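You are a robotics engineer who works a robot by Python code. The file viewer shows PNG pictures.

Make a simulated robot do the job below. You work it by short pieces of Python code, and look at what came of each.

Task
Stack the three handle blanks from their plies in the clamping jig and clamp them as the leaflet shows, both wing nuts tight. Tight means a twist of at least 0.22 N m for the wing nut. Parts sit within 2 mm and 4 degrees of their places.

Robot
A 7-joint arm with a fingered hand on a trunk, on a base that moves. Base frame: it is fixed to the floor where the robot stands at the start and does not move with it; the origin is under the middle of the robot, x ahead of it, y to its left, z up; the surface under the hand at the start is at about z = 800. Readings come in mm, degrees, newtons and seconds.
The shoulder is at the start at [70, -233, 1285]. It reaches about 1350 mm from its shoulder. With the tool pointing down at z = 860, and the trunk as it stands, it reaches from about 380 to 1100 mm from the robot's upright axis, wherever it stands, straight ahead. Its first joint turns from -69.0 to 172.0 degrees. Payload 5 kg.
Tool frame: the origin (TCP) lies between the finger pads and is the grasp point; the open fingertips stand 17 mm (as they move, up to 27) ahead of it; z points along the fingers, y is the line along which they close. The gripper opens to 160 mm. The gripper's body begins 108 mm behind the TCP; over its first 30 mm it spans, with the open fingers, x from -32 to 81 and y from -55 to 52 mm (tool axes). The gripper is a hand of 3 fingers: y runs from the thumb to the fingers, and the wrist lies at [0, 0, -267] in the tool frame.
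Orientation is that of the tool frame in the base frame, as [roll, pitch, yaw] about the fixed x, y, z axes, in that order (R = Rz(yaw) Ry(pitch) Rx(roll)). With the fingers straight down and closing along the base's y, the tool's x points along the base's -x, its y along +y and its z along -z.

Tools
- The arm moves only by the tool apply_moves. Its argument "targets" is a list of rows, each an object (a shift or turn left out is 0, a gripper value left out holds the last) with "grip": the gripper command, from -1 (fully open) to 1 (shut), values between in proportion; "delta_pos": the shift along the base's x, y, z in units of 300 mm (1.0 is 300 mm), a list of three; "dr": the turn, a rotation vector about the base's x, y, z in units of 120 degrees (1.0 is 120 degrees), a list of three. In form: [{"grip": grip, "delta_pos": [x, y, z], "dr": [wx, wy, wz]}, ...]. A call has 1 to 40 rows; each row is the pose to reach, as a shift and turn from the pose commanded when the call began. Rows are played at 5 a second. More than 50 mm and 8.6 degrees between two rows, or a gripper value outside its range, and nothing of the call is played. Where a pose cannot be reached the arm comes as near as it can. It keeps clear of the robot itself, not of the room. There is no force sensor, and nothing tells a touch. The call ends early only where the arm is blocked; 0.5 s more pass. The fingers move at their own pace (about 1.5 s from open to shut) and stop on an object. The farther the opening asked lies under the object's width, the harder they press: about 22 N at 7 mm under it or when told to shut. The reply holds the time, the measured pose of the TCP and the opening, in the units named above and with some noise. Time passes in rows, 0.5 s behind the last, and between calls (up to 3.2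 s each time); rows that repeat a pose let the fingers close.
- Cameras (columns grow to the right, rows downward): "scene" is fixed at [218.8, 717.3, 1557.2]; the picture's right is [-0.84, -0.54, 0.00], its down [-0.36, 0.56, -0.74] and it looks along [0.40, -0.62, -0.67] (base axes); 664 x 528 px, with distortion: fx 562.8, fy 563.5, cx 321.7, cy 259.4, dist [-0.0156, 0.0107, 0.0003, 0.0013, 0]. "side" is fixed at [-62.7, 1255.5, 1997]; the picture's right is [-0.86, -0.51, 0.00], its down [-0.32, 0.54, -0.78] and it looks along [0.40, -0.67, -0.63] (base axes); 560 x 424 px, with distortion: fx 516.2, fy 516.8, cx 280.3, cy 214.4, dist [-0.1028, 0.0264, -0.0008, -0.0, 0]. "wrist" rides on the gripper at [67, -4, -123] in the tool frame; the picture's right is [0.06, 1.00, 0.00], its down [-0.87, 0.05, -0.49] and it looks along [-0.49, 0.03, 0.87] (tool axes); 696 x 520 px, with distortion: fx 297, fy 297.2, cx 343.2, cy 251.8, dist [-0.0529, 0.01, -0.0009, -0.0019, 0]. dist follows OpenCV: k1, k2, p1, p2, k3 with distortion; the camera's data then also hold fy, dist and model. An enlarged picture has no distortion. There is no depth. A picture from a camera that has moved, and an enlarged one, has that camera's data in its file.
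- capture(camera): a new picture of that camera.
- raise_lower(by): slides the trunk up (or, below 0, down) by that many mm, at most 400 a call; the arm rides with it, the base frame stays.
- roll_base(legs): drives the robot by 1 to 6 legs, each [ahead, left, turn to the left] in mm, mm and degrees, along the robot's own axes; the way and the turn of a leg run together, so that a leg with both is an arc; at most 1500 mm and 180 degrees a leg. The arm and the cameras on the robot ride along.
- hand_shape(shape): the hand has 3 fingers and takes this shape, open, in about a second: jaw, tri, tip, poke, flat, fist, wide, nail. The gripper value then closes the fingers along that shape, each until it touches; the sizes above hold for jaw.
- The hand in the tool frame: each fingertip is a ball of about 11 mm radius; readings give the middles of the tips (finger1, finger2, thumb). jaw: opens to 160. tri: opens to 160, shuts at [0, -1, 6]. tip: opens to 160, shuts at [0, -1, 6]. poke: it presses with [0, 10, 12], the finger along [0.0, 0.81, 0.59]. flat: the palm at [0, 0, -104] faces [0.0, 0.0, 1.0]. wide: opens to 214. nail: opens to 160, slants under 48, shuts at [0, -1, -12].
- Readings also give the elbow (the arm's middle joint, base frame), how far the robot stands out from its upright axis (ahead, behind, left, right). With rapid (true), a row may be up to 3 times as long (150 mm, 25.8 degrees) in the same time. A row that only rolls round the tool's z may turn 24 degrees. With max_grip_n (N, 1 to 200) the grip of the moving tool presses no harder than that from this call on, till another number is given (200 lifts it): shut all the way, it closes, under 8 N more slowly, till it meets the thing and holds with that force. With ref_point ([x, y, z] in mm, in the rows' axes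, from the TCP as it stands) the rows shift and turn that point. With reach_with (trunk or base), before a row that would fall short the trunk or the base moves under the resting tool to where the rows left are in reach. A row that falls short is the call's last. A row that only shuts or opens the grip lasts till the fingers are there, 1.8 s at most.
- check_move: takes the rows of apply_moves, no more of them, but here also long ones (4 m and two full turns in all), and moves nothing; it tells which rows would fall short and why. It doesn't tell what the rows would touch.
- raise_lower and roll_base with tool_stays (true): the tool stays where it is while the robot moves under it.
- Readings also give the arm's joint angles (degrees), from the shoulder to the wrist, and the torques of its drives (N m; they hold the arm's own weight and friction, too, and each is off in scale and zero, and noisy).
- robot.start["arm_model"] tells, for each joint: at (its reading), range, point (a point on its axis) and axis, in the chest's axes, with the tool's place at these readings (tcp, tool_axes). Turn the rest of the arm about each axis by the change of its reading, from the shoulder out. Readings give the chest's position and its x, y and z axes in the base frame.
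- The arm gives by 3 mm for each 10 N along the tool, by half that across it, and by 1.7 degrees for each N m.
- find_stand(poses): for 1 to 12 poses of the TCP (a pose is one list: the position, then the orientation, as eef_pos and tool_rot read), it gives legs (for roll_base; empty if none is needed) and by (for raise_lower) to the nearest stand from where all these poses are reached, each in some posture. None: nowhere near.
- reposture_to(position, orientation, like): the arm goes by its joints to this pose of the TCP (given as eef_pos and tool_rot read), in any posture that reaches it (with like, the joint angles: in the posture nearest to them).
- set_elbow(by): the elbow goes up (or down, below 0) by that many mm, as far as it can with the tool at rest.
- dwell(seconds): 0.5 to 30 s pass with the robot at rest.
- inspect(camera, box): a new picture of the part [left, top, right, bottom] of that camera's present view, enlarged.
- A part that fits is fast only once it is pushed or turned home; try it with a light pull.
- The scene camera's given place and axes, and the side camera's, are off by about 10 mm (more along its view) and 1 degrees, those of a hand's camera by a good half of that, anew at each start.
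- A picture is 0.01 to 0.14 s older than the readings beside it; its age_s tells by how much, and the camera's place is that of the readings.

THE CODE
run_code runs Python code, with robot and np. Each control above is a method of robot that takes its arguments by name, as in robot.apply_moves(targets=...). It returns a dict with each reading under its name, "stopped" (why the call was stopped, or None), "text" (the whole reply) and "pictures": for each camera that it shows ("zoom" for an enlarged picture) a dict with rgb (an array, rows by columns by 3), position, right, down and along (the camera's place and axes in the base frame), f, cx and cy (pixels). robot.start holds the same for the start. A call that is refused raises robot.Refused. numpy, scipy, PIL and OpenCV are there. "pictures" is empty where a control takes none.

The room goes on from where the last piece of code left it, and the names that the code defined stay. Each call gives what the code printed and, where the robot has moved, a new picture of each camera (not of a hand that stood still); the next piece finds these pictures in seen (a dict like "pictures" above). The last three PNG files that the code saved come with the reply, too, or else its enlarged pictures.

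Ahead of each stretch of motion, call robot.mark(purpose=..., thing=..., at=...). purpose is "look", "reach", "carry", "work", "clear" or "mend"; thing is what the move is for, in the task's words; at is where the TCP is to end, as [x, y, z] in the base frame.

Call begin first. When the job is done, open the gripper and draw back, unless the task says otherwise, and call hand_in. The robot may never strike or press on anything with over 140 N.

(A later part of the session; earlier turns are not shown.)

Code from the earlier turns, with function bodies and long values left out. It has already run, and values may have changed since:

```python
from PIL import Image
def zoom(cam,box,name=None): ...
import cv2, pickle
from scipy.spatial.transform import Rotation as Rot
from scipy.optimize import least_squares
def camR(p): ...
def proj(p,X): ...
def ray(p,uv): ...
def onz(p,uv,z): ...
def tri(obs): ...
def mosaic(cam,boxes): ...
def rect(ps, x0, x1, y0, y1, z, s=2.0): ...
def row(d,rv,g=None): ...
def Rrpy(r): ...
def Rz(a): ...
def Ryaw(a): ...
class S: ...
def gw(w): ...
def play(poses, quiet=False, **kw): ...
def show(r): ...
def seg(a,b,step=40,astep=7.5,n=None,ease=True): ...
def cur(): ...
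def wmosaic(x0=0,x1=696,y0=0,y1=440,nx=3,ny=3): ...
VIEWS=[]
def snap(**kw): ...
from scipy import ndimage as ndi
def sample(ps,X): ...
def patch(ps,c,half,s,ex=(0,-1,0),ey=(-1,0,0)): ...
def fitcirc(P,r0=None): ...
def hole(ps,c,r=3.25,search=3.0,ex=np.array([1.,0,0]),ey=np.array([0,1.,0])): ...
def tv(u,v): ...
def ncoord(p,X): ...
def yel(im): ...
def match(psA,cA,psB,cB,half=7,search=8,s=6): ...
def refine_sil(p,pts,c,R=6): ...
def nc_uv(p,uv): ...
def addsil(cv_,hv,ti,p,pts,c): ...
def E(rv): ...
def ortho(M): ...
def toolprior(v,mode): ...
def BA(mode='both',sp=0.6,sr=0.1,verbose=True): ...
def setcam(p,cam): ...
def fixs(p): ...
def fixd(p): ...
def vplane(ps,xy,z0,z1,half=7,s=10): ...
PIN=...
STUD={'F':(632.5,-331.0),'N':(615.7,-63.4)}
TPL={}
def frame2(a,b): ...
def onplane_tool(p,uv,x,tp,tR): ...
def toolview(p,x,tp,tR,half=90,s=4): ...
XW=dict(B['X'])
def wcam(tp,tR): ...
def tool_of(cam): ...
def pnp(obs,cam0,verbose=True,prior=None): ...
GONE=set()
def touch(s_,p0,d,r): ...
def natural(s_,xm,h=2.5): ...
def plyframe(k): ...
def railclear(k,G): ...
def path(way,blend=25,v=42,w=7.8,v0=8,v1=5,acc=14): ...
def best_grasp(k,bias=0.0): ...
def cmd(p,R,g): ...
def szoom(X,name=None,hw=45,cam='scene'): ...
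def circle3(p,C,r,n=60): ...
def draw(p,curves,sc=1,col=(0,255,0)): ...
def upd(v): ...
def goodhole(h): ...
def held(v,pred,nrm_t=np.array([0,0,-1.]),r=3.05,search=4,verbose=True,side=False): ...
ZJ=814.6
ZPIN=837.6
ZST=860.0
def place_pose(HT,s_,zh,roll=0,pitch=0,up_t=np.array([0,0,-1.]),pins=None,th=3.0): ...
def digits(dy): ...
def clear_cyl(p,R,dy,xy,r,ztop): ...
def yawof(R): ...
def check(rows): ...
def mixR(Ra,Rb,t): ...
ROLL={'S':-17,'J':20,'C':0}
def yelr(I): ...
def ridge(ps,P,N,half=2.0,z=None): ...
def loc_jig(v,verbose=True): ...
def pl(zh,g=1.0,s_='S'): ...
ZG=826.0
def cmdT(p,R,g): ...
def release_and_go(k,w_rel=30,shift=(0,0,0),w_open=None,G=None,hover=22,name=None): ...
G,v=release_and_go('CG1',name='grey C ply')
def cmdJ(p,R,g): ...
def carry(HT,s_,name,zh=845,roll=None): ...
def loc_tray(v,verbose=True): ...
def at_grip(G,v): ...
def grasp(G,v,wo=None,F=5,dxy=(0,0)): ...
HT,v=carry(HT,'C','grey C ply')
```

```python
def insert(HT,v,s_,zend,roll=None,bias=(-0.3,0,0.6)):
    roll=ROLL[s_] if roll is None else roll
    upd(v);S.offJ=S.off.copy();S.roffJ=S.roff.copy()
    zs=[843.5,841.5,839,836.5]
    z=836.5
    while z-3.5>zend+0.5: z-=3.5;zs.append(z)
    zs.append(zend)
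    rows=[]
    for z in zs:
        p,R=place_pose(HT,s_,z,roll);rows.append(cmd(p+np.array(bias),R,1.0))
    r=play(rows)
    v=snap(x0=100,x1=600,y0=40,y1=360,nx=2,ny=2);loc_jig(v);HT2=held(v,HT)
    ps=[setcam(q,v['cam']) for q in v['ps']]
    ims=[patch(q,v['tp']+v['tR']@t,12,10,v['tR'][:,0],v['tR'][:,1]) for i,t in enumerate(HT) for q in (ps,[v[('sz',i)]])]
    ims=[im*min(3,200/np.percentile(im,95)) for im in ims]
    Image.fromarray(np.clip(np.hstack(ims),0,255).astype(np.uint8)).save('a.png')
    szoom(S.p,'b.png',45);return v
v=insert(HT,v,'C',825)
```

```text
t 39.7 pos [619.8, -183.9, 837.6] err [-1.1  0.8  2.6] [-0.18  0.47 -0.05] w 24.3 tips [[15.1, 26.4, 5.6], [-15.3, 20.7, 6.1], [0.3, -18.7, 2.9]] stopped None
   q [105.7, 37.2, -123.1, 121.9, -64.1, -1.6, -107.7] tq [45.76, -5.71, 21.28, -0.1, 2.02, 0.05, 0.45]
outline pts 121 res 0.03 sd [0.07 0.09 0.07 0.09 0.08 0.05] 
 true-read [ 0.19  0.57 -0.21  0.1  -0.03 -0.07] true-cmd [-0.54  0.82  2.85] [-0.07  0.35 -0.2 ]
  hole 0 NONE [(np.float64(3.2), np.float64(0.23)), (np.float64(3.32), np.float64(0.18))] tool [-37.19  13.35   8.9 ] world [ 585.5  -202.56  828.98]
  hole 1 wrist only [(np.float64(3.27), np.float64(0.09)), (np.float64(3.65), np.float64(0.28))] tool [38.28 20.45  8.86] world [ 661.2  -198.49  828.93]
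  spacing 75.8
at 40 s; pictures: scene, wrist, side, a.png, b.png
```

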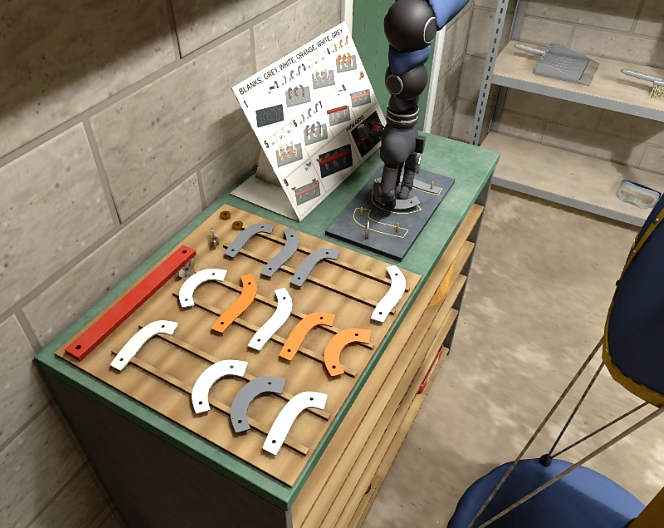

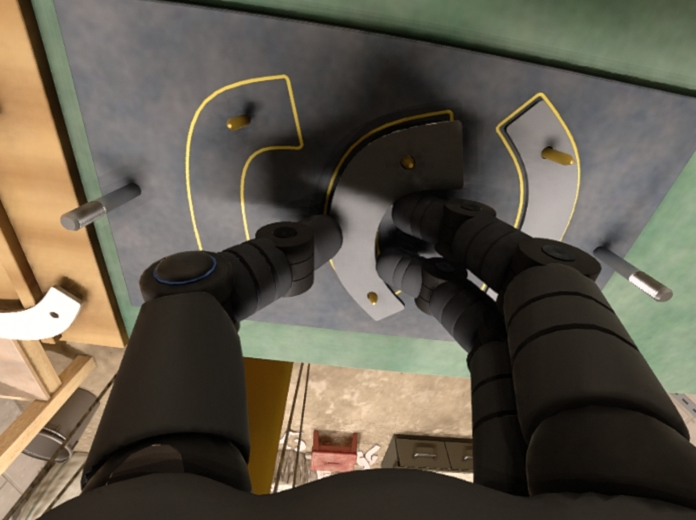

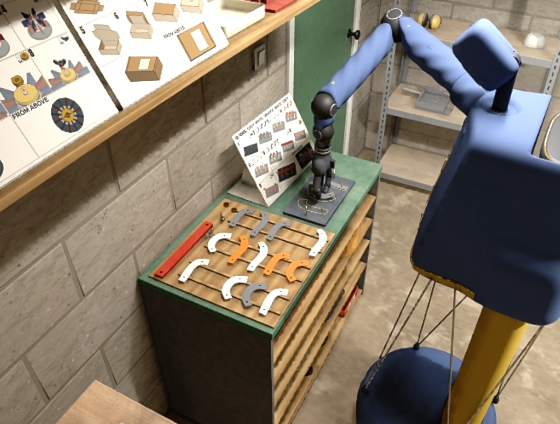

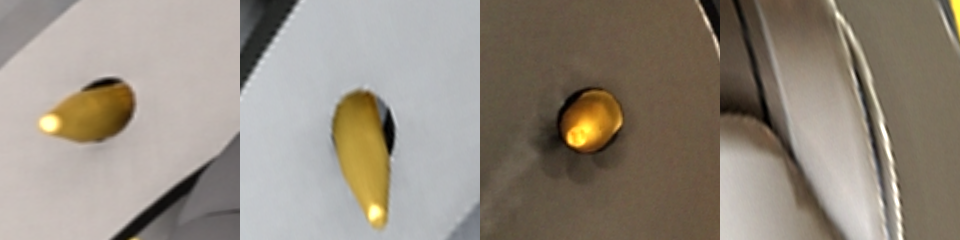

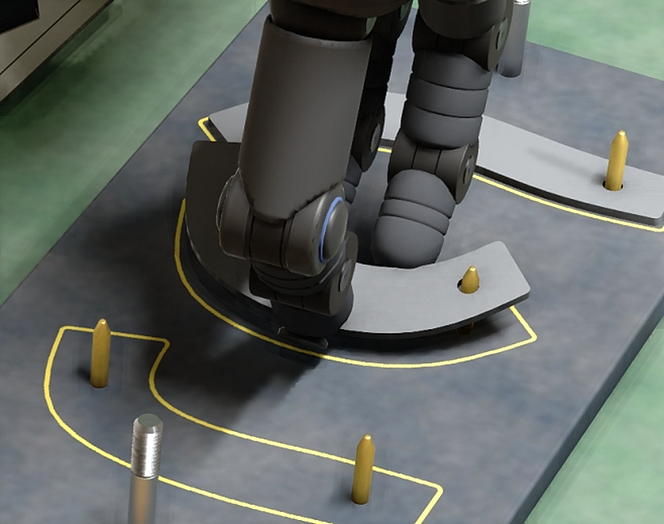

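```python
robot.mark(purpose='clear',thing='grey C ply',at=(S.p+[0,0,50]).round(1).tolist())
r=play([(S.p+[0,0,1.5],S.R,gw(37))]*2)
v=snap(x0=100,x1=600,y0=40,y1=360,nx=2,ny=2);loc_jig(v)
def outline3(s_,z):
    o,e,n=frame2(PIN[s_+'a'],PIN[s_+'b']);T=TPL[s_];P=o+T[:,:1]*e+T[:,1:]*n;return np.c_[P,np.full(len(P),z)]
def jigview(levels,name='a.png',hw=60,c=(625,-200,820),sc=1.6):
    p=szoom(c,hw=hw);im=draw(p,[proj(p,outline3(s_,ZJ+3*n)) for s_,n in levels.items() if n],sc,(255,0,0));Image.fromarray(im).save(name);return p
p=jigview({'S':1,'C':1},hw=45)
```

```text
t 40.5 pos [620.3, -181.3, 837.3] err [-0.6  3.4  0.8] [-0.07  0.38 -0.05] w 37.1 tips [[14.9, 29.1, 6.6], [-15.0, 28.7, 6.0], [-1.0, -30.7, 5.0]] stopped None
   q [105.7, 37.3, -123.0, 122.0, -63.9, -1.5, -107.7] tq [47.45, -3.95, 19.85, -0.61, 0.27, -0.22, 0.48]
outline pts 144 res 0.03 sd [0.07 0.06 0.07 0.06 0.08 0.05] 
 true-read [ 0.15 -0.45  0.39  0.06 -0.03 -0.08] true-cmd [-0.49  2.28  1.54] [ 0.07  0.32 -0.18]
at 41 s; pictures: scene, wrist, side, a.png
```

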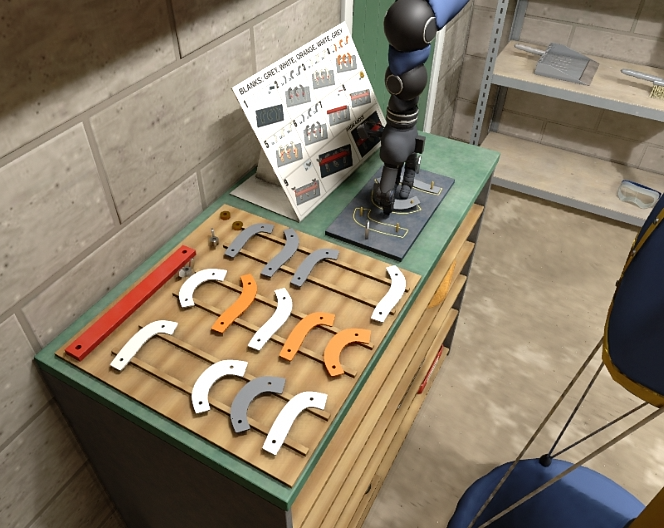

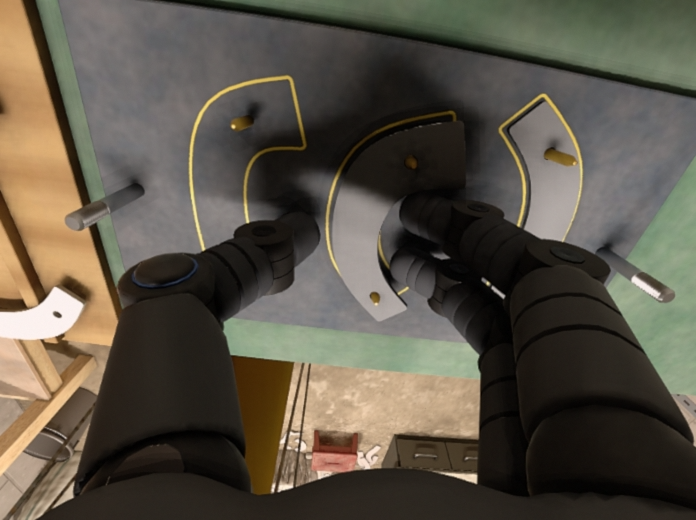

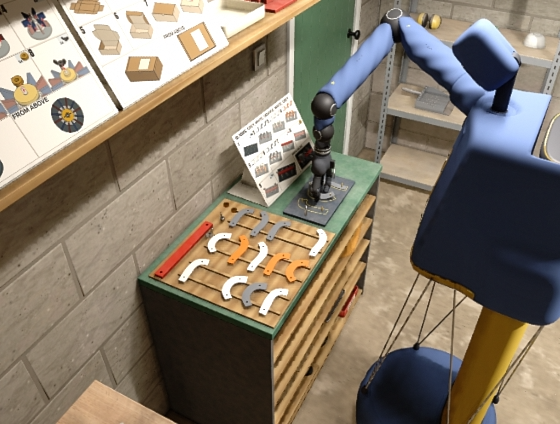

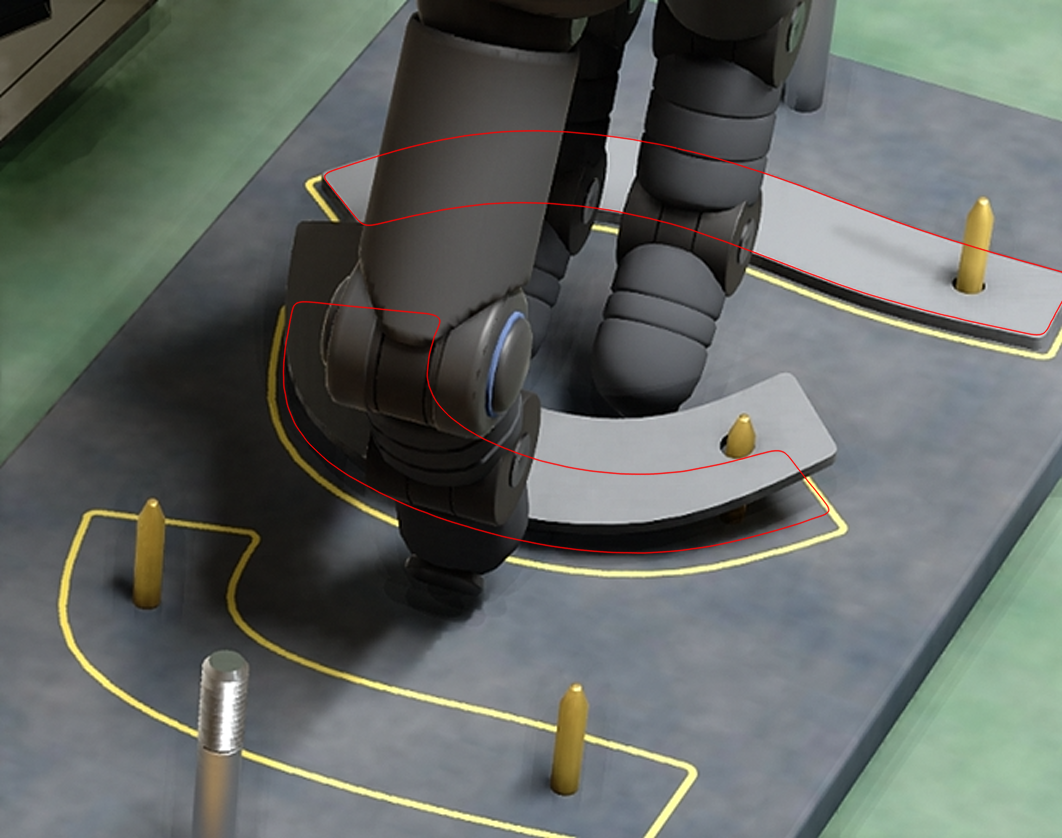

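```python
upd(v)
def jigpt(s_,x,y):
    o,e,n=frame2(PIN[s_+'a'],PIN[s_+'b']);return o+x*e+y*n
Rp=v['tR'];f1=Rp@np.array([15,29,0]);c=jigpt('C',43,-16)-f1[:2]
print(c,v['tp'],[clear_cyl(np.r_[c,835.5],Rp,59.5,PIN[k],2.5,ZPIN) for k in PIN])
robot.mark(purpose='mend',thing='grey C ply',at=[*c.round(1).tolist(),835.5])
rows=path([(S.p+[0,0,23],S.R,S.g),cmd([*c,860],Rp,S.g),cmd([*c,852],Rp,S.g)],blend=8,v=20)
rows+=[cmd([*c,z],Rp,S.g) for z in (848,844,841,838,836,835.3)]
r=play(rows)
p=jigview({'S':1,'C':1},hw=45)
```

```text
[ 647.82904033 -187.62308803] [ 620.38139478 -182.41231408  837.99453286] [(67.8, 'fm'), (24.2, 'fm'), (41.2, 'f'), (3.2, 'f'), (60.2, 'tm'), (21.5, 'tm')]
t 42.9 pos [646.7, -187.4, 836.1] err [-1.6  2.5  2.3] [ 0.06  0.2  -0.05] w 37.2 tips [[14.9, 29.1, 6.6], [-15.0, 28.7, 6.0], [0.6, -30.9, 4.7]] stopped None
   q [105.1, 37.3, -122.5, 118.4, -64.2, -0.3, -110.9] tq [47.86, -3.03, 19.27, -0.73, -0.02, -0.09, 0.45]
at 43 s; pictures: scene, wrist, side, a.png
```

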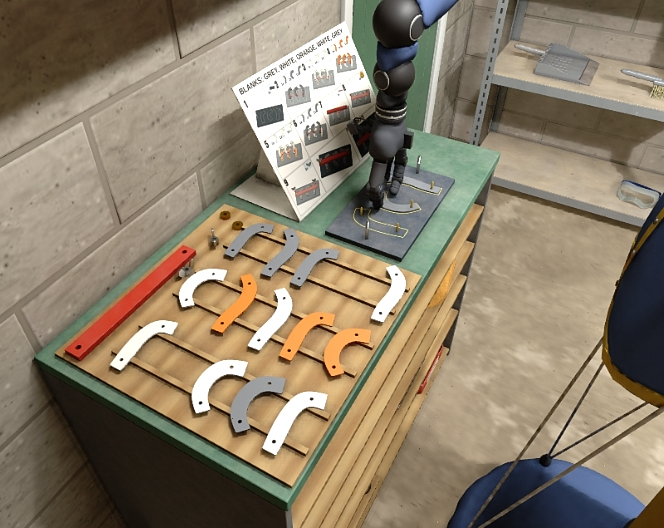

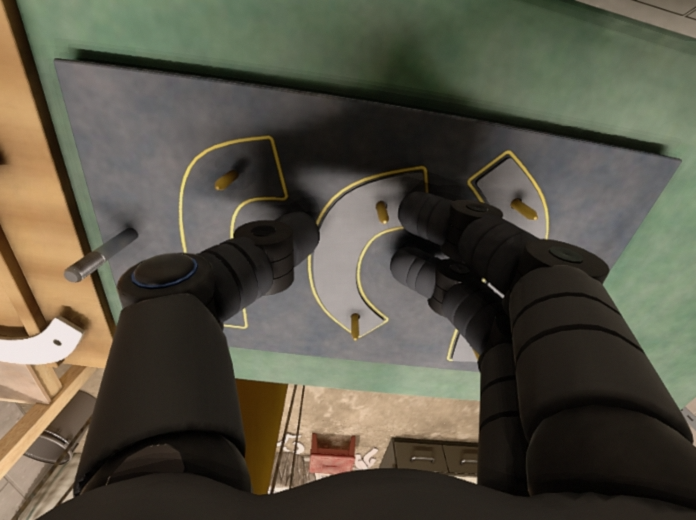

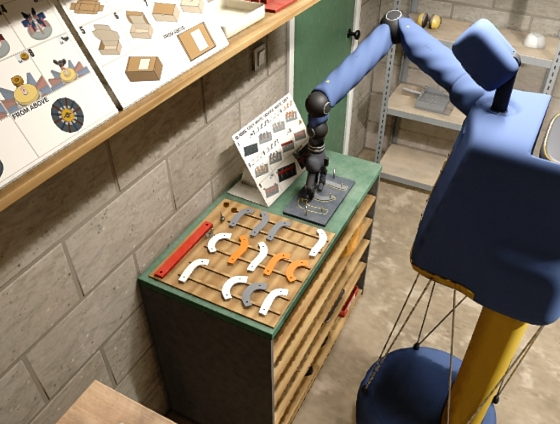

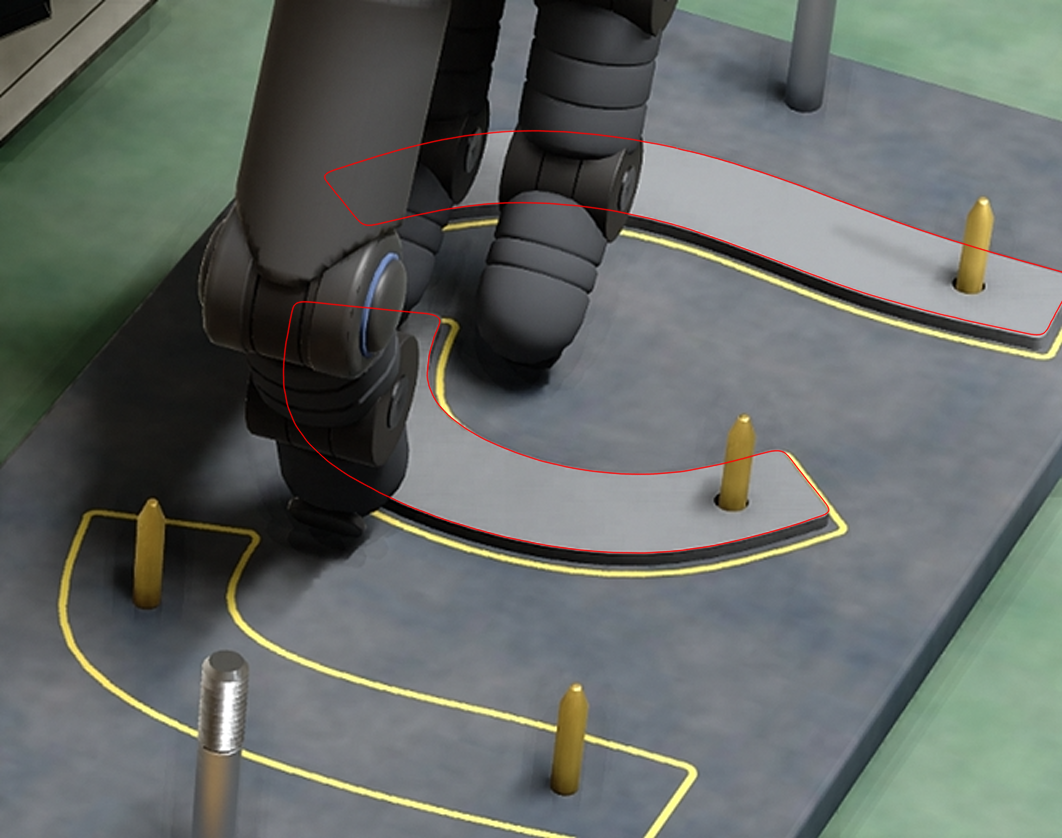

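```python
s0=fixs(robot.start['pictures']['scene']);d0=fixd(robot.start['pictures']['side'])
for nm,a,b in (('top left',(232,87),(233,137)),('bottom left',(300,220),(272,204)),('top right',(345,21),(289,93))): print(nm,tri([(s0,a),(d0,b)]))
print(onz(fixs(zoom('scene',[225,15,400,225])),(301,514),803))
def HT_of(G,s_,ztop=8.7,pen=0):
    L={'J':87.85,'C':76.6,'S':103.0}[s_];ps=np.radians(G['psi']);e=np.array([np.cos(ps),np.sin(ps)]);n=np.array([-e[1],e[0]])
    return [np.array([(np.array([x,0])-G['c'])@e,-(np.array([x,0])-G['c'])@n,ztop]) for x in (-L/2,L/2)]
for k in ('JG1','JG2','JW2'):
    G=best_grasp(k);H=HT_of(G,'J');print(k,[h.round(1) for h in H])
    for roll,pitch in ((15,0),(18,0),(20,0),(22,0),(25,0)):
        p,R=place_pose(H,'J',834,roll,pitch);print('  ',roll,pitch,p.round(1),[clear_cyl(p,R,dy,np.array(STUD['N']),3.8,ZST) for dy in (44,51)])
Image.fromarray(np.zeros((8,8,3),np.uint8)).save('a.png')
```

```text
top left (array([ 885.37523747,  -11.99762751, 1087.32333339]), [array([ 0.1, -0.1]), array([-0.1,  0.1])])
bottom left (array([627.28920767, 148.38460244, 998.30620626]), [array([-0.3, -0.9]), array([0.2, 0.4])])
top right (array([ 908.43922959, -445.35268634, 1072.48653823]), [array([-0.6,  0.1]), array([ 0.3, -0. ])])
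[[767.59429603 -47.00745144 803.        ]]
JG1 [array([-41.7,   2.6,   8.7]), array([44.7, 18.7,  8.7])]
   15 0 [ 615.3 -110.7  846.5] [(6.0, 't'), (3.3, 't')]
   18 0 [ 615.2 -111.4  846.9] [(7.7, 't'), (4.9, 't')]
   20 0 [ 615.2 -111.8  847.1] [(8.8, 't'), (6.0, 't')]
   22 0 [ 615.2 -112.3  847.3] [(9.8, 't'), (7.0, 't')]
   25 0 [ 615.1 -113.   847.6] [(11.3, 't'), (8.3, 't')]
JG2 [array([-47. ,   5.2,   8.7]), array([40.2, 15.8,  8.7])]
   15 0 [ 620.8 -110.5  846.7] [(5.5, 't'), (2.7, 't')]
   18 0 [ 620.8 -111.1  847. ] [(7.2, 't'), (4.4, 't')]
   20 0 [ 620.8 -111.6  847.3] [(8.4, 't'), (5.5, 't')]
   22 0 [ 620.7 -112.1  847.5] [(9.4, 't'), (6.5, 't')]
   25 0 [ 620.7 -112.8  847.8] [(10.9, 't'), (7.9, 't')]
JW2 [array([-43.2,   3.2,   8.7]), array([43.4, 17.9,  8.7])]
   15 0 [ 616.8 -110.6  846.5] [(5.5, 't'), (2.8, 't')]
   18 0 [ 616.8 -111.3  846.9] [(7.3, 't'), (4.5, 't')]
   20 0 [ 616.7 -111.7  847.1] [(8.4, 't'), (5.6, 't')]
   22 0 [ 616.7 -112.2  847.4] [(9.5, 't'), (6.6, 't')]
   25 0 [ 616.7 -112.9  847.6] [(11.0, 't'), (8.0, 't')]
at 43 s; pictures: a.png
```

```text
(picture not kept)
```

```python
ROLL['J']=16
def goto_hover(k,name,G=None,w_open=None,hover=22,via=None):
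    G=G or best_grasp(k);Rg=Ryaw(G['yaw']);wo=w_open or G['w']+14;p1=S.p.copy();g=S.g
    robot.mark(purpose='reach',thing=name,at=[*G['cw'].round(1).tolist(),ZG])
    d=np.r_[G['cw']-p1[:2],0];d/=np.linalg.norm(d)
    way=[(np.r_[p1[:2],885],S.R,g),(np.r_[p1[:2],903]+d*25,mixR(S.R,Rg,0.08),g)]
    if via is not None: way.append((np.r_[via,900],mixR(S.R,Rg,0.7),gw(wo)))
    way+=[cmdT(np.r_[G['cw'],890]-d*20,mixR(S.R,Rg,0.97),gw(wo)),cmdT([*G['cw'],ZG+hover+18],Rg,gw(wo)),cmdT([*G['cw'],ZG+hover],Rg,gw(wo))]
    r=play(path(way,blend=22,v0=6,v1=4));v=snap(x0=110,x1=620,y0=30,y1=400,nx=2,ny=2);loc_tray(v)
    print('  aim',G['cw'].round(1),'is',v['tp'].round(1))
    return G,v
S.offT=np.array([1.4,1.3,1.7])
G,v=goto_hover('JG1','grey J ply',via=(745,25))
p=szoom(S.p,'a.png',50)
```

```text
t 46.9 pos [821.2, 76.1, 848.6] err [0.8 2.9 2.3] [0.34 0.09 0.07] w 37.4 tips [[14.4, 30.1, 5.4], [-15.0, 28.7, 6.0], [0.6, -30.9, 4.7]] stopped None
   q [98.0, 8.7, -112.7, 82.4, -69.3, 10.3, -22.8] tq [59.29, 2.3, 22.53, -3.23, 0.07, 0.05, 0.44]
marks 5 {'CW2b': 0.03, 'JG1a': 0.05, 'JG1b': 0.04, 'SG1b': 0.01, 'SOb': 0.01} 
 true-read [ 0.19 -0.55 -0.33] true-cmd [1.23 1.66 1.96] [ 0.29 -0.02  0.08]
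  aim [821.8  74.5] is [821.6  74.9 848.3]
at 47 s; pictures: scene, wrist, side, a.png
```

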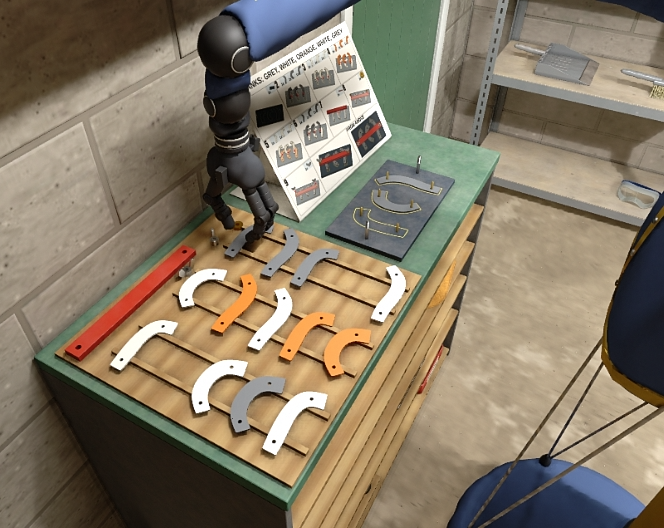

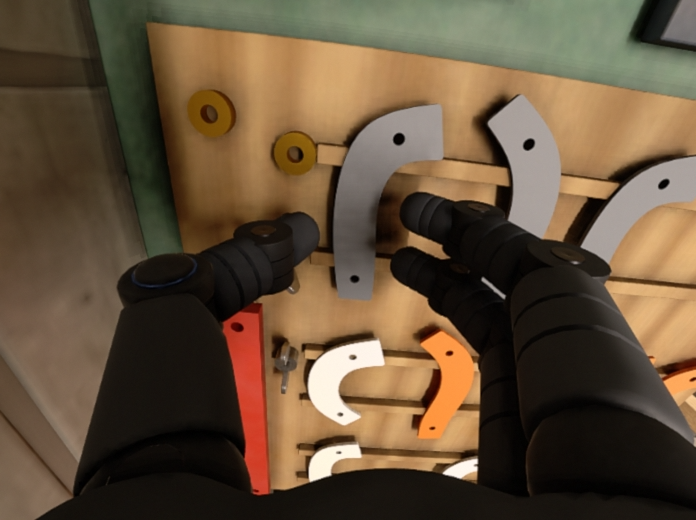

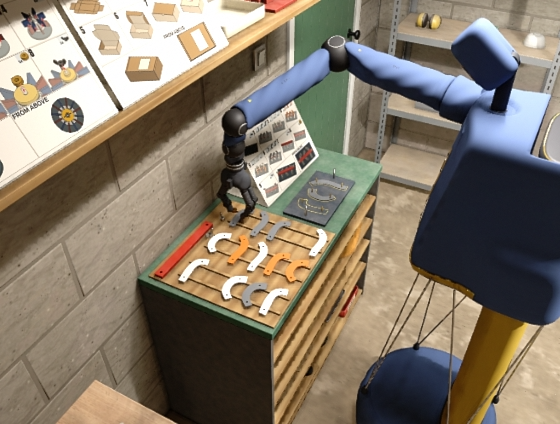

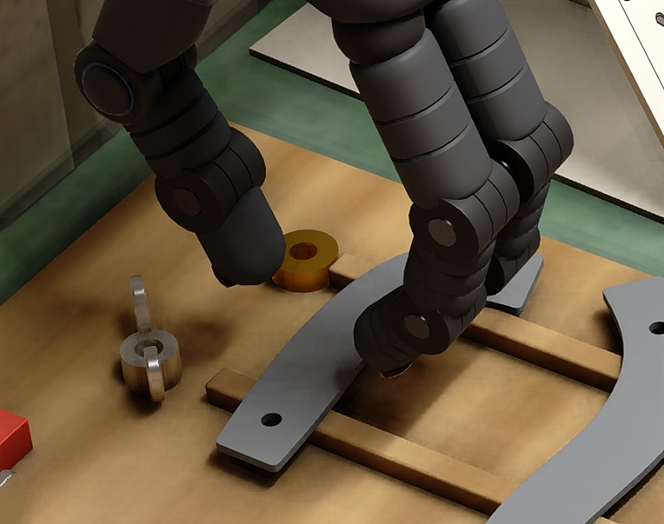

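```python
def carry(HT,s_,name,zh=845,roll=None,via=None):
    roll=ROLL[s_] if roll is None else roll
    HT=[t+[0,0,0.9] for t in HT]
    pS,RS=place_pose(HT,s_,zh,roll)
    robot.mark(purpose='carry',thing=name,at=(pS-[0,0,12]).round(1).tolist())
    p0=S.p.copy();d=np.r_[(pS[:2] if via is None else np.array(via))-p0[:2],0];d/=np.linalg.norm(d)
    d2=np.r_[pS[:2]-(p0[:2] if via is None else np.array(via)),0];d2/=np.linalg.norm(d2)
    rows=[(p0+[0,0,3],S.R,1.0)]
    S_p=S.p;S.p=p0+[0,0,3]
    way=[(p0+[0,0,40],S.R,1.0),(np.r_[p0[:2],897]+d*25,mixR(S.R,RS,0.06),1.0)]
    if via is not None:
        l1=np.linalg.norm(np.array(via)-p0[:2]);l2=np.linalg.norm(pS[:2]-via);way.append((np.r_[via,900],mixR(S.R,RS,l1/(l1+l2)),1.0))
    way+=[cmdJ(np.r_[pS[:2],903]-d2*20,mixR(S.R,RS,0.97),1.0),cmdJ(pS+[0,0,20],RS,1.0),cmdJ(pS,RS,1.0)]
    rows+=path(way,blend=22,v0=5,v1=3)
    S.p=S_p
    r=play(rows)
    v=snap(x0=60,x1=640,y0=0,y1=400,nx=3,ny=2);loc_jig(v);HT=held(v,HT)
    print('  pins',PIN[s_+'a'].round(2),PIN[s_+'b'].round(2))
    szoom(S.p,'a.png',50)
    return HT,v
HT,v=grasp(G,v)
S.offJ=np.array([-1.0,1.5,1.2])
if 19<S.last['width']<27: HT,v=carry(HT,'J','grey J ply',via=(730,30))
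```

```text
t 49.3 pos [822.7, 75.4, 827.7] err [2.2 2.6 3.7] [ 0.4  -0.11  0.11] w 21.5 tips [[14.8, 20.7, 6.2], [-15.3, 20.3, 6.1], [-0.1, -24.7, 5.0]] stopped None
   q [96.6, 8.4, -113.3, 81.6, -68.7, 9.3, -23.1] tq [56.89, 0.32, 20.05, -1.63, -0.17, 0.67, 0.43]
marks 3 {'CW2b': 0.03, 'SG1b': 0.01, 'SOb': 0.03} 
 true-read [-0.3  -1.09  0.05] true-cmd [1.11 1.12 3.11] [ 0.32 -0.02  0.09]
   a True [-41.97   0.48   7.57] moved [2.  0.1 0. ]
   b True [44.33 16.95  7.52] moved [ 1.6 -0.   0. ]
  tcp z 827.14 spacing 87.86
t 53.3 pos [617.0, -114.6, 855.4] err [ 0.2 -0.4 -0.3] [0.29 0.49 0.15] w 21.0 tips [[14.8, 20.7, 6.2], [-15.2, 20.2, 7.0], [-0.3, -22.7, 4.9]] stopped None
   q [105.6, 41.5, -122.2, 124.0, -49.9, 0.2, -109.0] tq [46.39, -4.35, 20.77, 0.87, 1.01, 0.07, 0.5]
outline pts 76 res 0.04 sd [0.15 0.08 0.17 0.07 0.09 0.06] 
 true-read [-0.17  0.85  0.06 -0.02 -0.01 -0.03] true-cmd [ 0.19  0.53 -0.2 ] [0.18 0.47 0.13]
  hole 0 both gap 0.05 [(np.float64(3.04), np.float64(0.02)), (np.float64(3.07), np.float64(0.03))] tool [-41.86   0.92   8.92] world [ 575.7  -117.21  844.59]
  hole 1 scene only [(np.float64(2.69), np.float64(0.08)), (np.float64(3.12), np.float64(0.09))] tool [44.97 19.19  8.42] world [ 664.17 -124.07  844.33]
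  spacing 88.73
  pins [ 574.38 -115.26] [ 662.04 -121.  ]
at 53 s; pictures: scene, wrist, side, a.png
```

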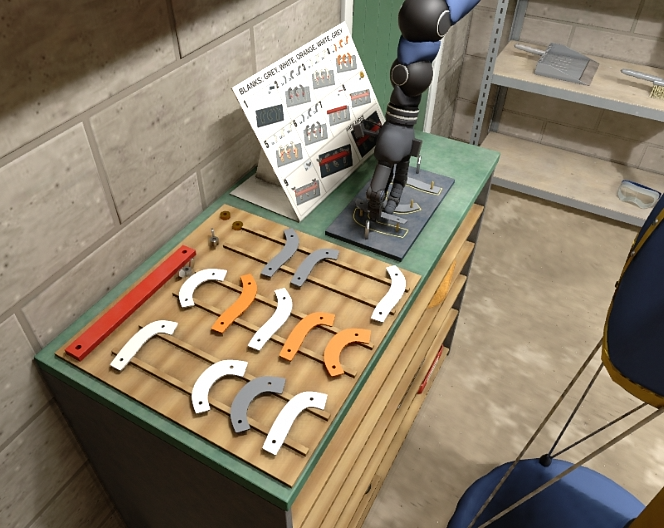

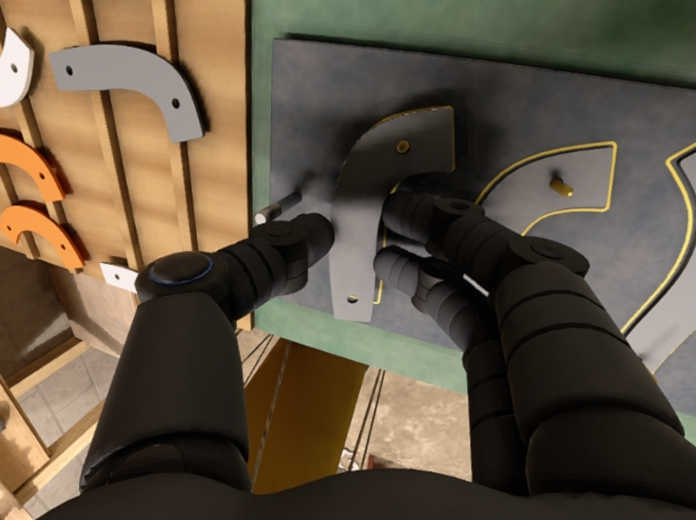

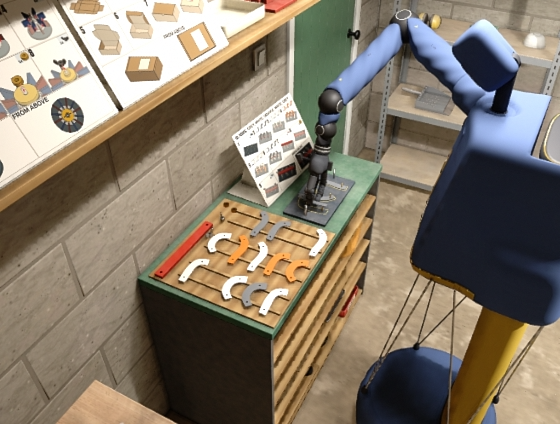

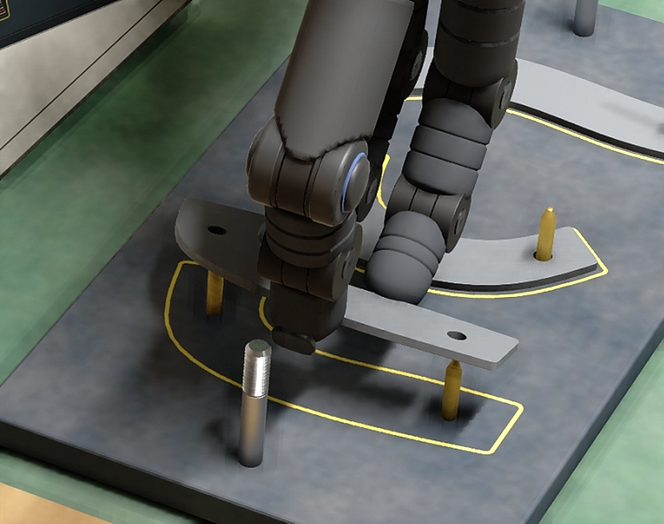

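```python
def hole2(ps,c,r=3.05,search=3.0,ex=np.array([1.,0,0]),ey=np.array([0,1.,0]),dr=0.12):
    c=np.array(c,float);s=10;half=search+r+2.0
    a=(np.arange(int(2*half*s))+0.5)/s-half
    I,ok=sample(ps,c+a[None,:,None]*ex+a[:,None,None]*ey)
    if ok.mean()<0.8: return None
    L=ndi.gaussian_filter(np.log(I+12),(1.3,1.3,0));gy,gx=np.gradient(L,axis=(0,1));gx*=s;gy*=s
    th=np.arange(48)*2*np.pi/48;cs,sn=np.cos(th),np.sin(th)
    def rad(cx,cy,rr):
        u=(cx[...,None]+rr[...,None]*cs+half)*s-0.5;w=(cy[...,None]+rr[...,None]*sn+half)*s-0.5
        g=np.stack([ndi.map_coordinates(gx[...,k],[w,u],order=1,mode='nearest')*cs+ndi.map_coordinates(gy[...,k],[w,u],order=1,mode='nearest')*sn for k in range(3)],-1)
        return np.linalg.norm(g,axis=-1)
    gg=np.arange(-search,search+0.01,0.15);CX,CY=np.meshgrid(gg,gg);best=None
    out=np.minimum(rad(CX,CY,np.full_like(CX,r+0.8)),0.5).mean(-1)
    for rr in (r-dr,r,r+dr):
        sc=np.minimum(rad(CX,CY,np.full_like(CX,rr)),0.5).mean(-1)-out;j,i=np.unravel_index(sc.argmax(),sc.shape)
        if best is None or sc[j,i]>best[0]: best=(sc[j,i],gg[i],gg[j],rr)
    sc,cx,cy,rr=best
    for it in range(3):
        rs=rr+np.arange(-0.35,0.351,0.025);g=rad(np.full(len(rs),cx),np.full(len(rs),cy),rs);k=g.argmax(0);m=(k>0)&(k<len(rs)-1)&(g.max(0)>0.12)
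        if m.sum()<18: return None
        P=np.c_[cx+rs[k]*cs,cy+rs[k]*sn][m]
        o=least_squares(lambda x:np.r_[np.linalg.norm(P-x[:2],axis=1)-x[2],(x[2]-r)*1.0],[cx,cy,rr],loss='cauchy',f_scale=0.06);cx,cy,rr=o.x
    e=np.abs(o.fun[:-1])
    return c+cx*ex+cy*ey,rr,np.median(e),(e<0.15).sum()/48
def good2(h,r=3.05): return h is not None and abs(h[1]-r)<0.22 and h[2]<0.09 and h[3]>0.5
def held(v,pred,r=3.05,search=3.5,verbose=True,L=None,sz=0.8):
    tp,tR=v['tp'],v['tR'];ps=[setcam(q,v['cam']) for q in v['ps']];ex,ey=tR[:,0],tR[:,1];rays=[];dets=[]
    L=L or min((87.85,76.6,103.0),key=lambda l:abs(l-np.linalg.norm(pred[0]-pred[1])))
    for i,t in enumerate(pred):
        X=tp+tR@t;hw=hole2(ps,X,r,search,ex,ey);key=('sz',i)
        if key not in v: v[key]=szoom(X,hw=16)
        hs_=hole2([v[key]],hw[0] if good2(hw,r) else X,r,search+1,ex,ey)
        for C,h,sg in ((ps[0]['position'],hw,0.08),(v[key]['position'],hs_,0.15)):
            if good2(h,r): d=h[0]-C;rays.append((i,C,d/np.linalg.norm(d),sg))
        dets.append((X,hw,hs_))
        if verbose: print('  hole',i,[None if h is None else (bool(good2(h,r)),round(float(h[1]),2),round(float(h[2]),2),round(float(h[3]),2)) for h in (hw,hs_)])
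    def f(x):
        T=x.reshape(2,3);W=tp+T@tR.T
        return np.concatenate([np.cross(d,W[i]-C)/sg for i,C,d,sg in rays]+[((T-pred)/[3,3,sz]).ravel(),[(np.linalg.norm(T[0]-T[1])-L)/0.12]])
    o=least_squares(f,np.array(pred).ravel(),loss='soft_l1',f_scale=2);T=o.x.reshape(2,3)
    if verbose:
        for t in T: print('  tool',t.round(2),'world',(tp+tR@t).round(2))
        print('  cost',round(o.cost,1),'spacing',np.linalg.norm(T[0]-T[1]).round(2))
    ims=[]
    for i,t in enumerate(T):
        for q in (ps,[v[('sz',i)]]):
            im=patch(q,tp+tR@t,8,14,ex,ey);im=np.clip(im*min(3,200/np.percentile(im,95)),0,255).astype(np.uint8).copy();cv2.circle(im,(112,112),int(r*14),(255,0,0),1,cv2.LINE_AA);ims.append(im)
    v['holeim']=np.hstack(ims)
    return [T[0],T[1]]
HT=held(v,[np.array([-41.9,0.9,8.7]),np.array([44.4,17.5,8.7])]);Image.fromarray(v['holeim']).save('a.png')
```

```text
hole 0 [(True, 2.92, 0.03, 0.85), (True, 2.93, 0.05, 0.85)]
  hole 1 [(True, 2.99, 0.05, 0.6), (True, 2.88, 0.05, 0.88)]
  tool [-41.76   0.91   8.91] world [ 575.8  -117.2   844.61]
  tool [44.53 17.39  7.72] world [ 663.49 -122.6   845.47]
  cost 1.1 spacing 87.85
at 53 s; pictures: a.png
```

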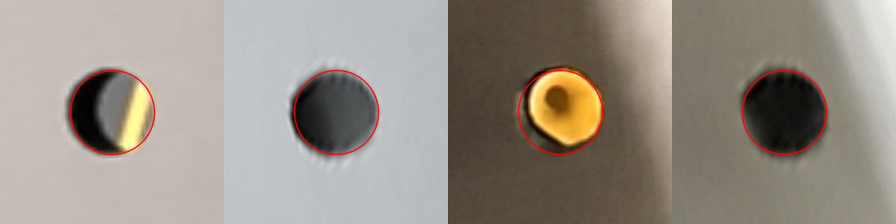

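```python
def insert(HT,v,s_,zend,roll=None,bias=(0,0,0)):
    roll=ROLL[s_] if roll is None else roll
    upd(v);S.offJ=S.off.copy();S.roffJ=S.roff.copy();S.offJs[s_]=(S.off.copy(),S.roff.copy())
    zs=[842.5,840.5,838.5]+list(np.linspace(838.5,zend,max(2,int(np.ceil((838.5-zend)/2.5))+1))[1:])
    rows=[]
    for z in zs:
        p,R=place_pose(HT,s_,z,roll);rows.append(cmd(p+np.array(bias),R,1.0))
    r=play(rows)
    v=snap(x0=100,x1=600,y0=40,y1=360,nx=2,ny=2);loc_jig(v)
    ps=[setcam(q,v['cam']) for q in v['ps']];ims=[]
    for i,t in enumerate(HT):
        X=v['tp']+v['tR']@t;print('  hole-pin',(X[:2]-PIN[s_+'ab'[i]]).round(2),'top z',X[2].round(1))
        for q in (ps,[szoom(X,hw=16)]): ims.append(patch(q,X,10,10,v['tR'][:,0],v['tR'][:,1]))
    ims=[im*min(3,200/np.percentile(im,95)) for im in ims]
    Image.fromarray(np.clip(np.hstack(ims),0,255).astype(np.uint8)).save('a.png')
    szoom(S.p,'b.png',45);return v
S.offJs={}
v=insert(HT,v,'J',833.3)
```

```text
t 54.8 pos [616.1, -110.7, 847.1] err [0.7 2.1 1.7] [ 0.11  0.49 -0.14] w 21.2 tips [[14.8, 20.7, 6.2], [-15.3, 19.6, 5.7], [0.6, -24.0, 4.7]] stopped None
   q [104.8, 41.0, -122.2, 123.6, -49.9, -0.2, -108.5] tq [45.35, -3.92, 20.5, 0.64, 1.35, 0.32, 0.39]
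outline pts 51 res 0.03 sd [0.19 0.09 0.29 0.1  0.1  0.09] 
 true-read [ 0.1  -0.06  0.43 -0.02 -0.    0.01] true-cmd [0.51 1.14 2.07] [ 0.05  0.37 -0.13]
  hole-pin [0.3  0.36] top z 837.0
  hole-pin [ 0.27 -0.03] top z 837.1
at 55 s; pictures: scene, wrist, side, a.png, b.png
```

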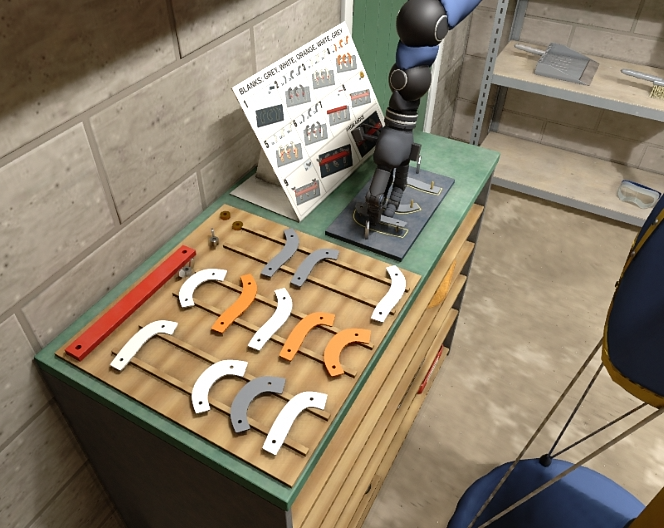

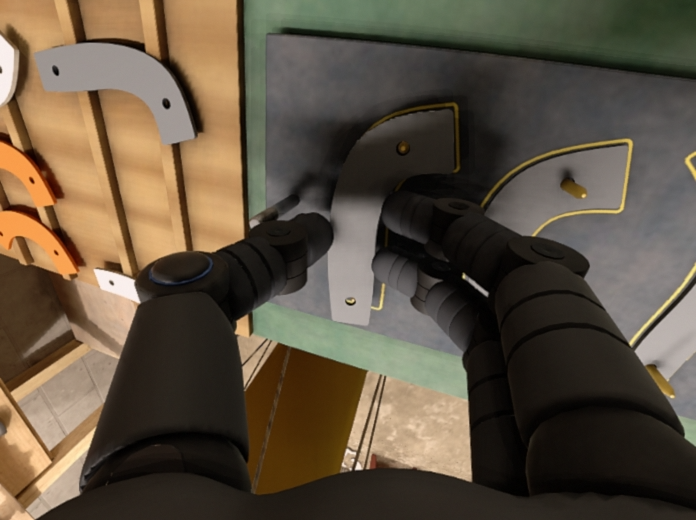

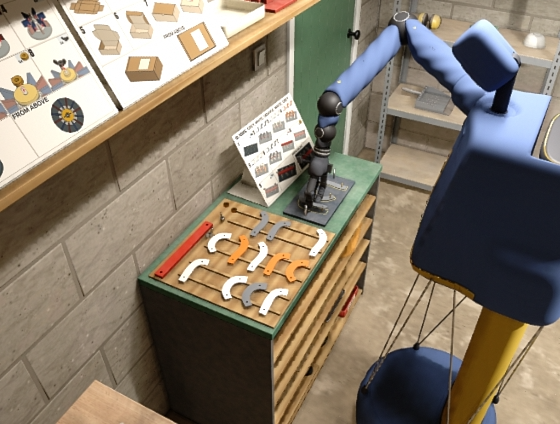

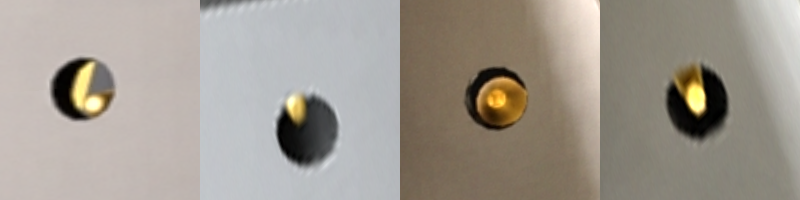

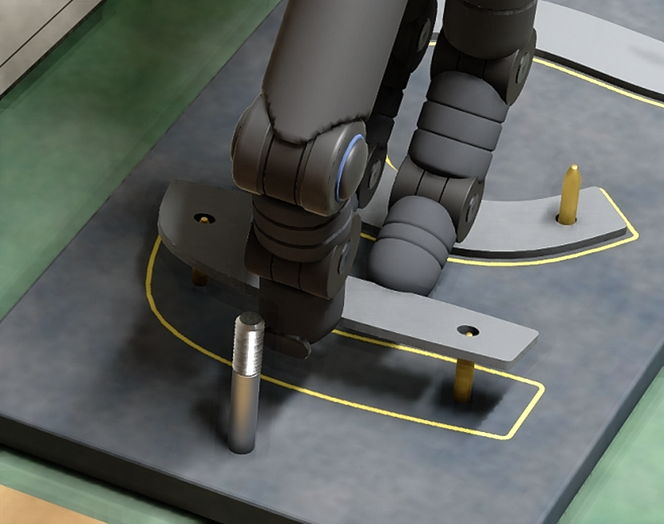

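```python
def release(name,levels,w=30,d=(0,0,0),c=None):
    robot.mark(purpose='clear',thing=name,at=(S.p+[0,0,50]).round(1).tolist())
    rows=[(S.p+d,S.R,1.0)] if np.any(d) else []
    r=play(rows+[(S.p+d,S.R,gw(w))]*2)
    jigview(levels,hw=48,c=c or (S.p[0],S.p[1],822))
release('grey J ply',{'S':1,'C':1,'J':1},d=(0,-0.3,-1.0))
```

```text
t 56.2 pos [617.7, -110.9, 846.3] err [2.3 2.2 1.9] [ 0.11  0.49 -0.14] w 29.0 tips [[15.2, 24.8, 5.7], [-15.2, 24.8, 6.1], [-0.4, -27.4, 5.3]] stopped None
   q [104.7, 40.9, -122.2, 123.5, -49.8, -0.3, -108.5] tq [45.78, -3.42, 20.44, 0.7, 1.07, 0.07, 0.44]
at 56 s; pictures: scene, wrist, side, a.png
```

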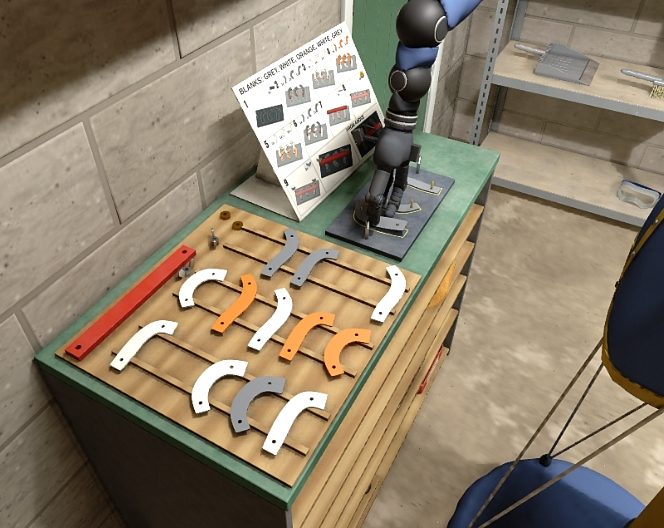

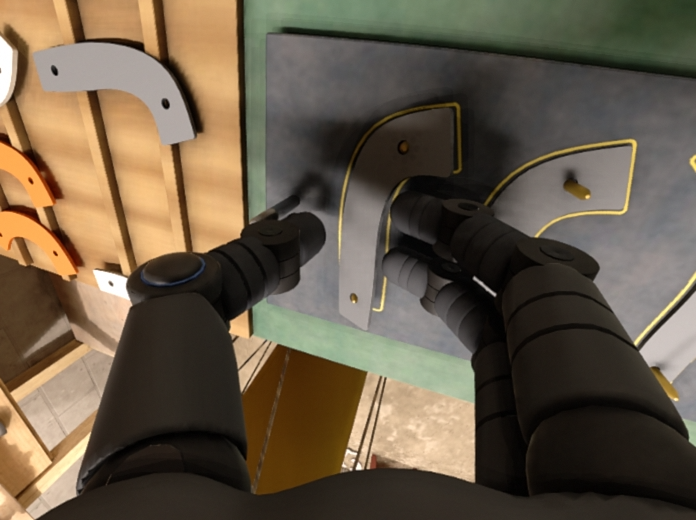

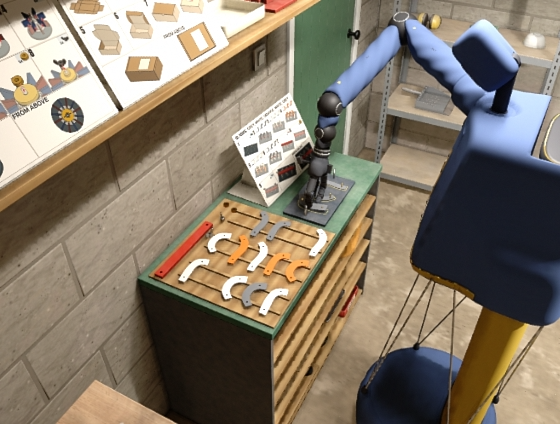

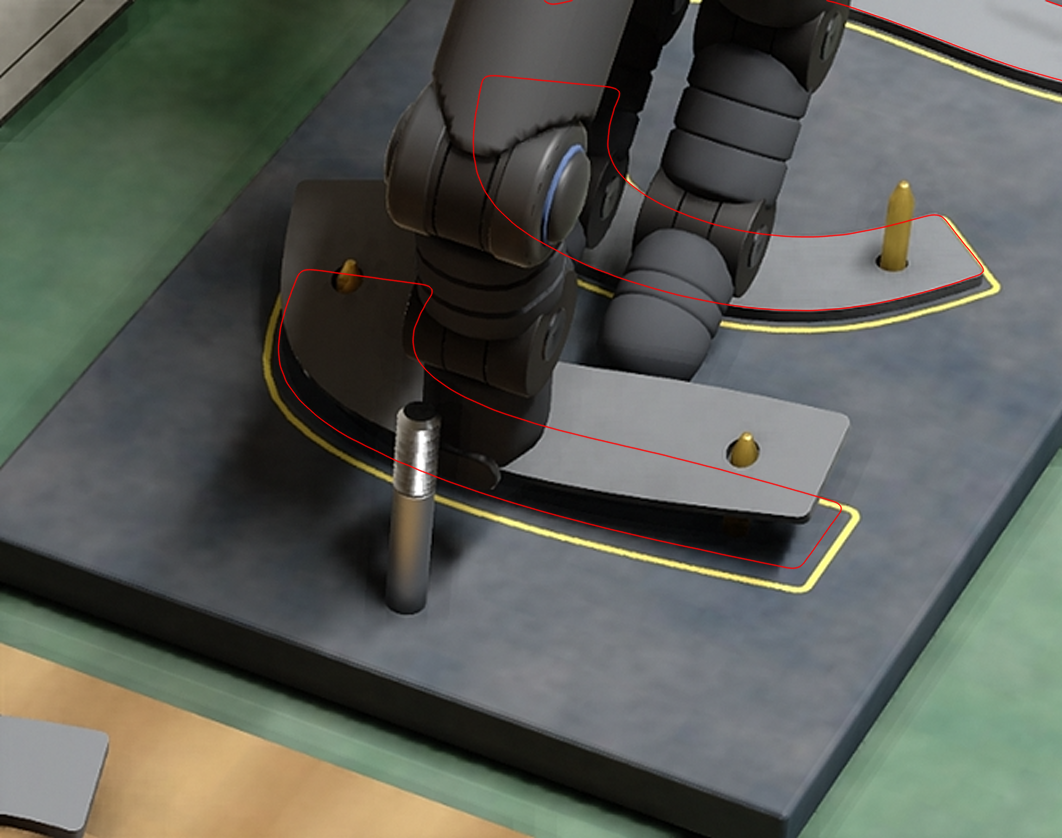

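```python
PRESS={'J':(49,-16),'C':(43,-16)}
def press(s_,level,name,levels):
    tp=S.p+S.off;Rp=S.roff@S.R;tips=np.array(S.last['fingertips']);dy=tips[0,1]+tips[1,1];dy=dy/2-tips[2,1]
    f1=Rp@np.array([15,dy/2-0.6,6.1]);c=jigpt(s_,*PRESS[s_])-f1[:2];zend=ZJ+3*level+12.0-f1[2];ztop=846.5+12.3-f1[2]
    print('press',c.round(1),round(zend,1),[clear_cyl(np.r_[c,zend],Rp,dy,PIN[k],2.5,ZPIN)[0] for k in PIN],[clear_cyl(np.r_[c,zend],Rp,dy,np.array(STUD[k]),3.8,ZST)[0] for k in STUD])
    robot.mark(purpose='work',thing=name,at=[*c.round(1).tolist(),round(zend,1)])
    rows=path([cmd([*tp[:2],ztop+2],Rp,S.g),cmd([*c,ztop+2],Rp,S.g),cmd([*c,ztop-5],Rp,S.g)],blend=6,v=20)
    n=int(np.ceil((ztop-5-zend)/4.5));rows+=[cmd([*c,z],Rp,S.g) for z in np.linspace(ztop-5,zend,n+1)[1:]]
    r=play(rows);jigview(levels,hw=48,c=(S.p[0]-15,S.p[1],822))
S.off=np.array([0.6,1.2,1.9])
press('J',1,'grey J ply',{'S':1,'C':1,'J':1})
```

```text
press [ 647.9 -116.4] 841.8 [112.1, 80.4, 49.6, 21.8, 53.3, 3.2] [129.9, 19.6]
t 58.7 pos [648.1, -115.4, 841.8] err [0.8 2.2 1.9] [ 0.11  0.49 -0.14] w 29.2 tips [[15.2, 24.8, 5.7], [-15.2, 24.8, 6.1], [0.1, -27.5, 4.9]] stopped None
   q [104.1, 40.4, -122.2, 119.4, -49.6, 1.8, -111.3] tq [48.06, -3.69, 20.35, -0.01, 0.95, 0.13, 0.36]
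at 59 s; pictures: scene, wrist, side, a.png
```

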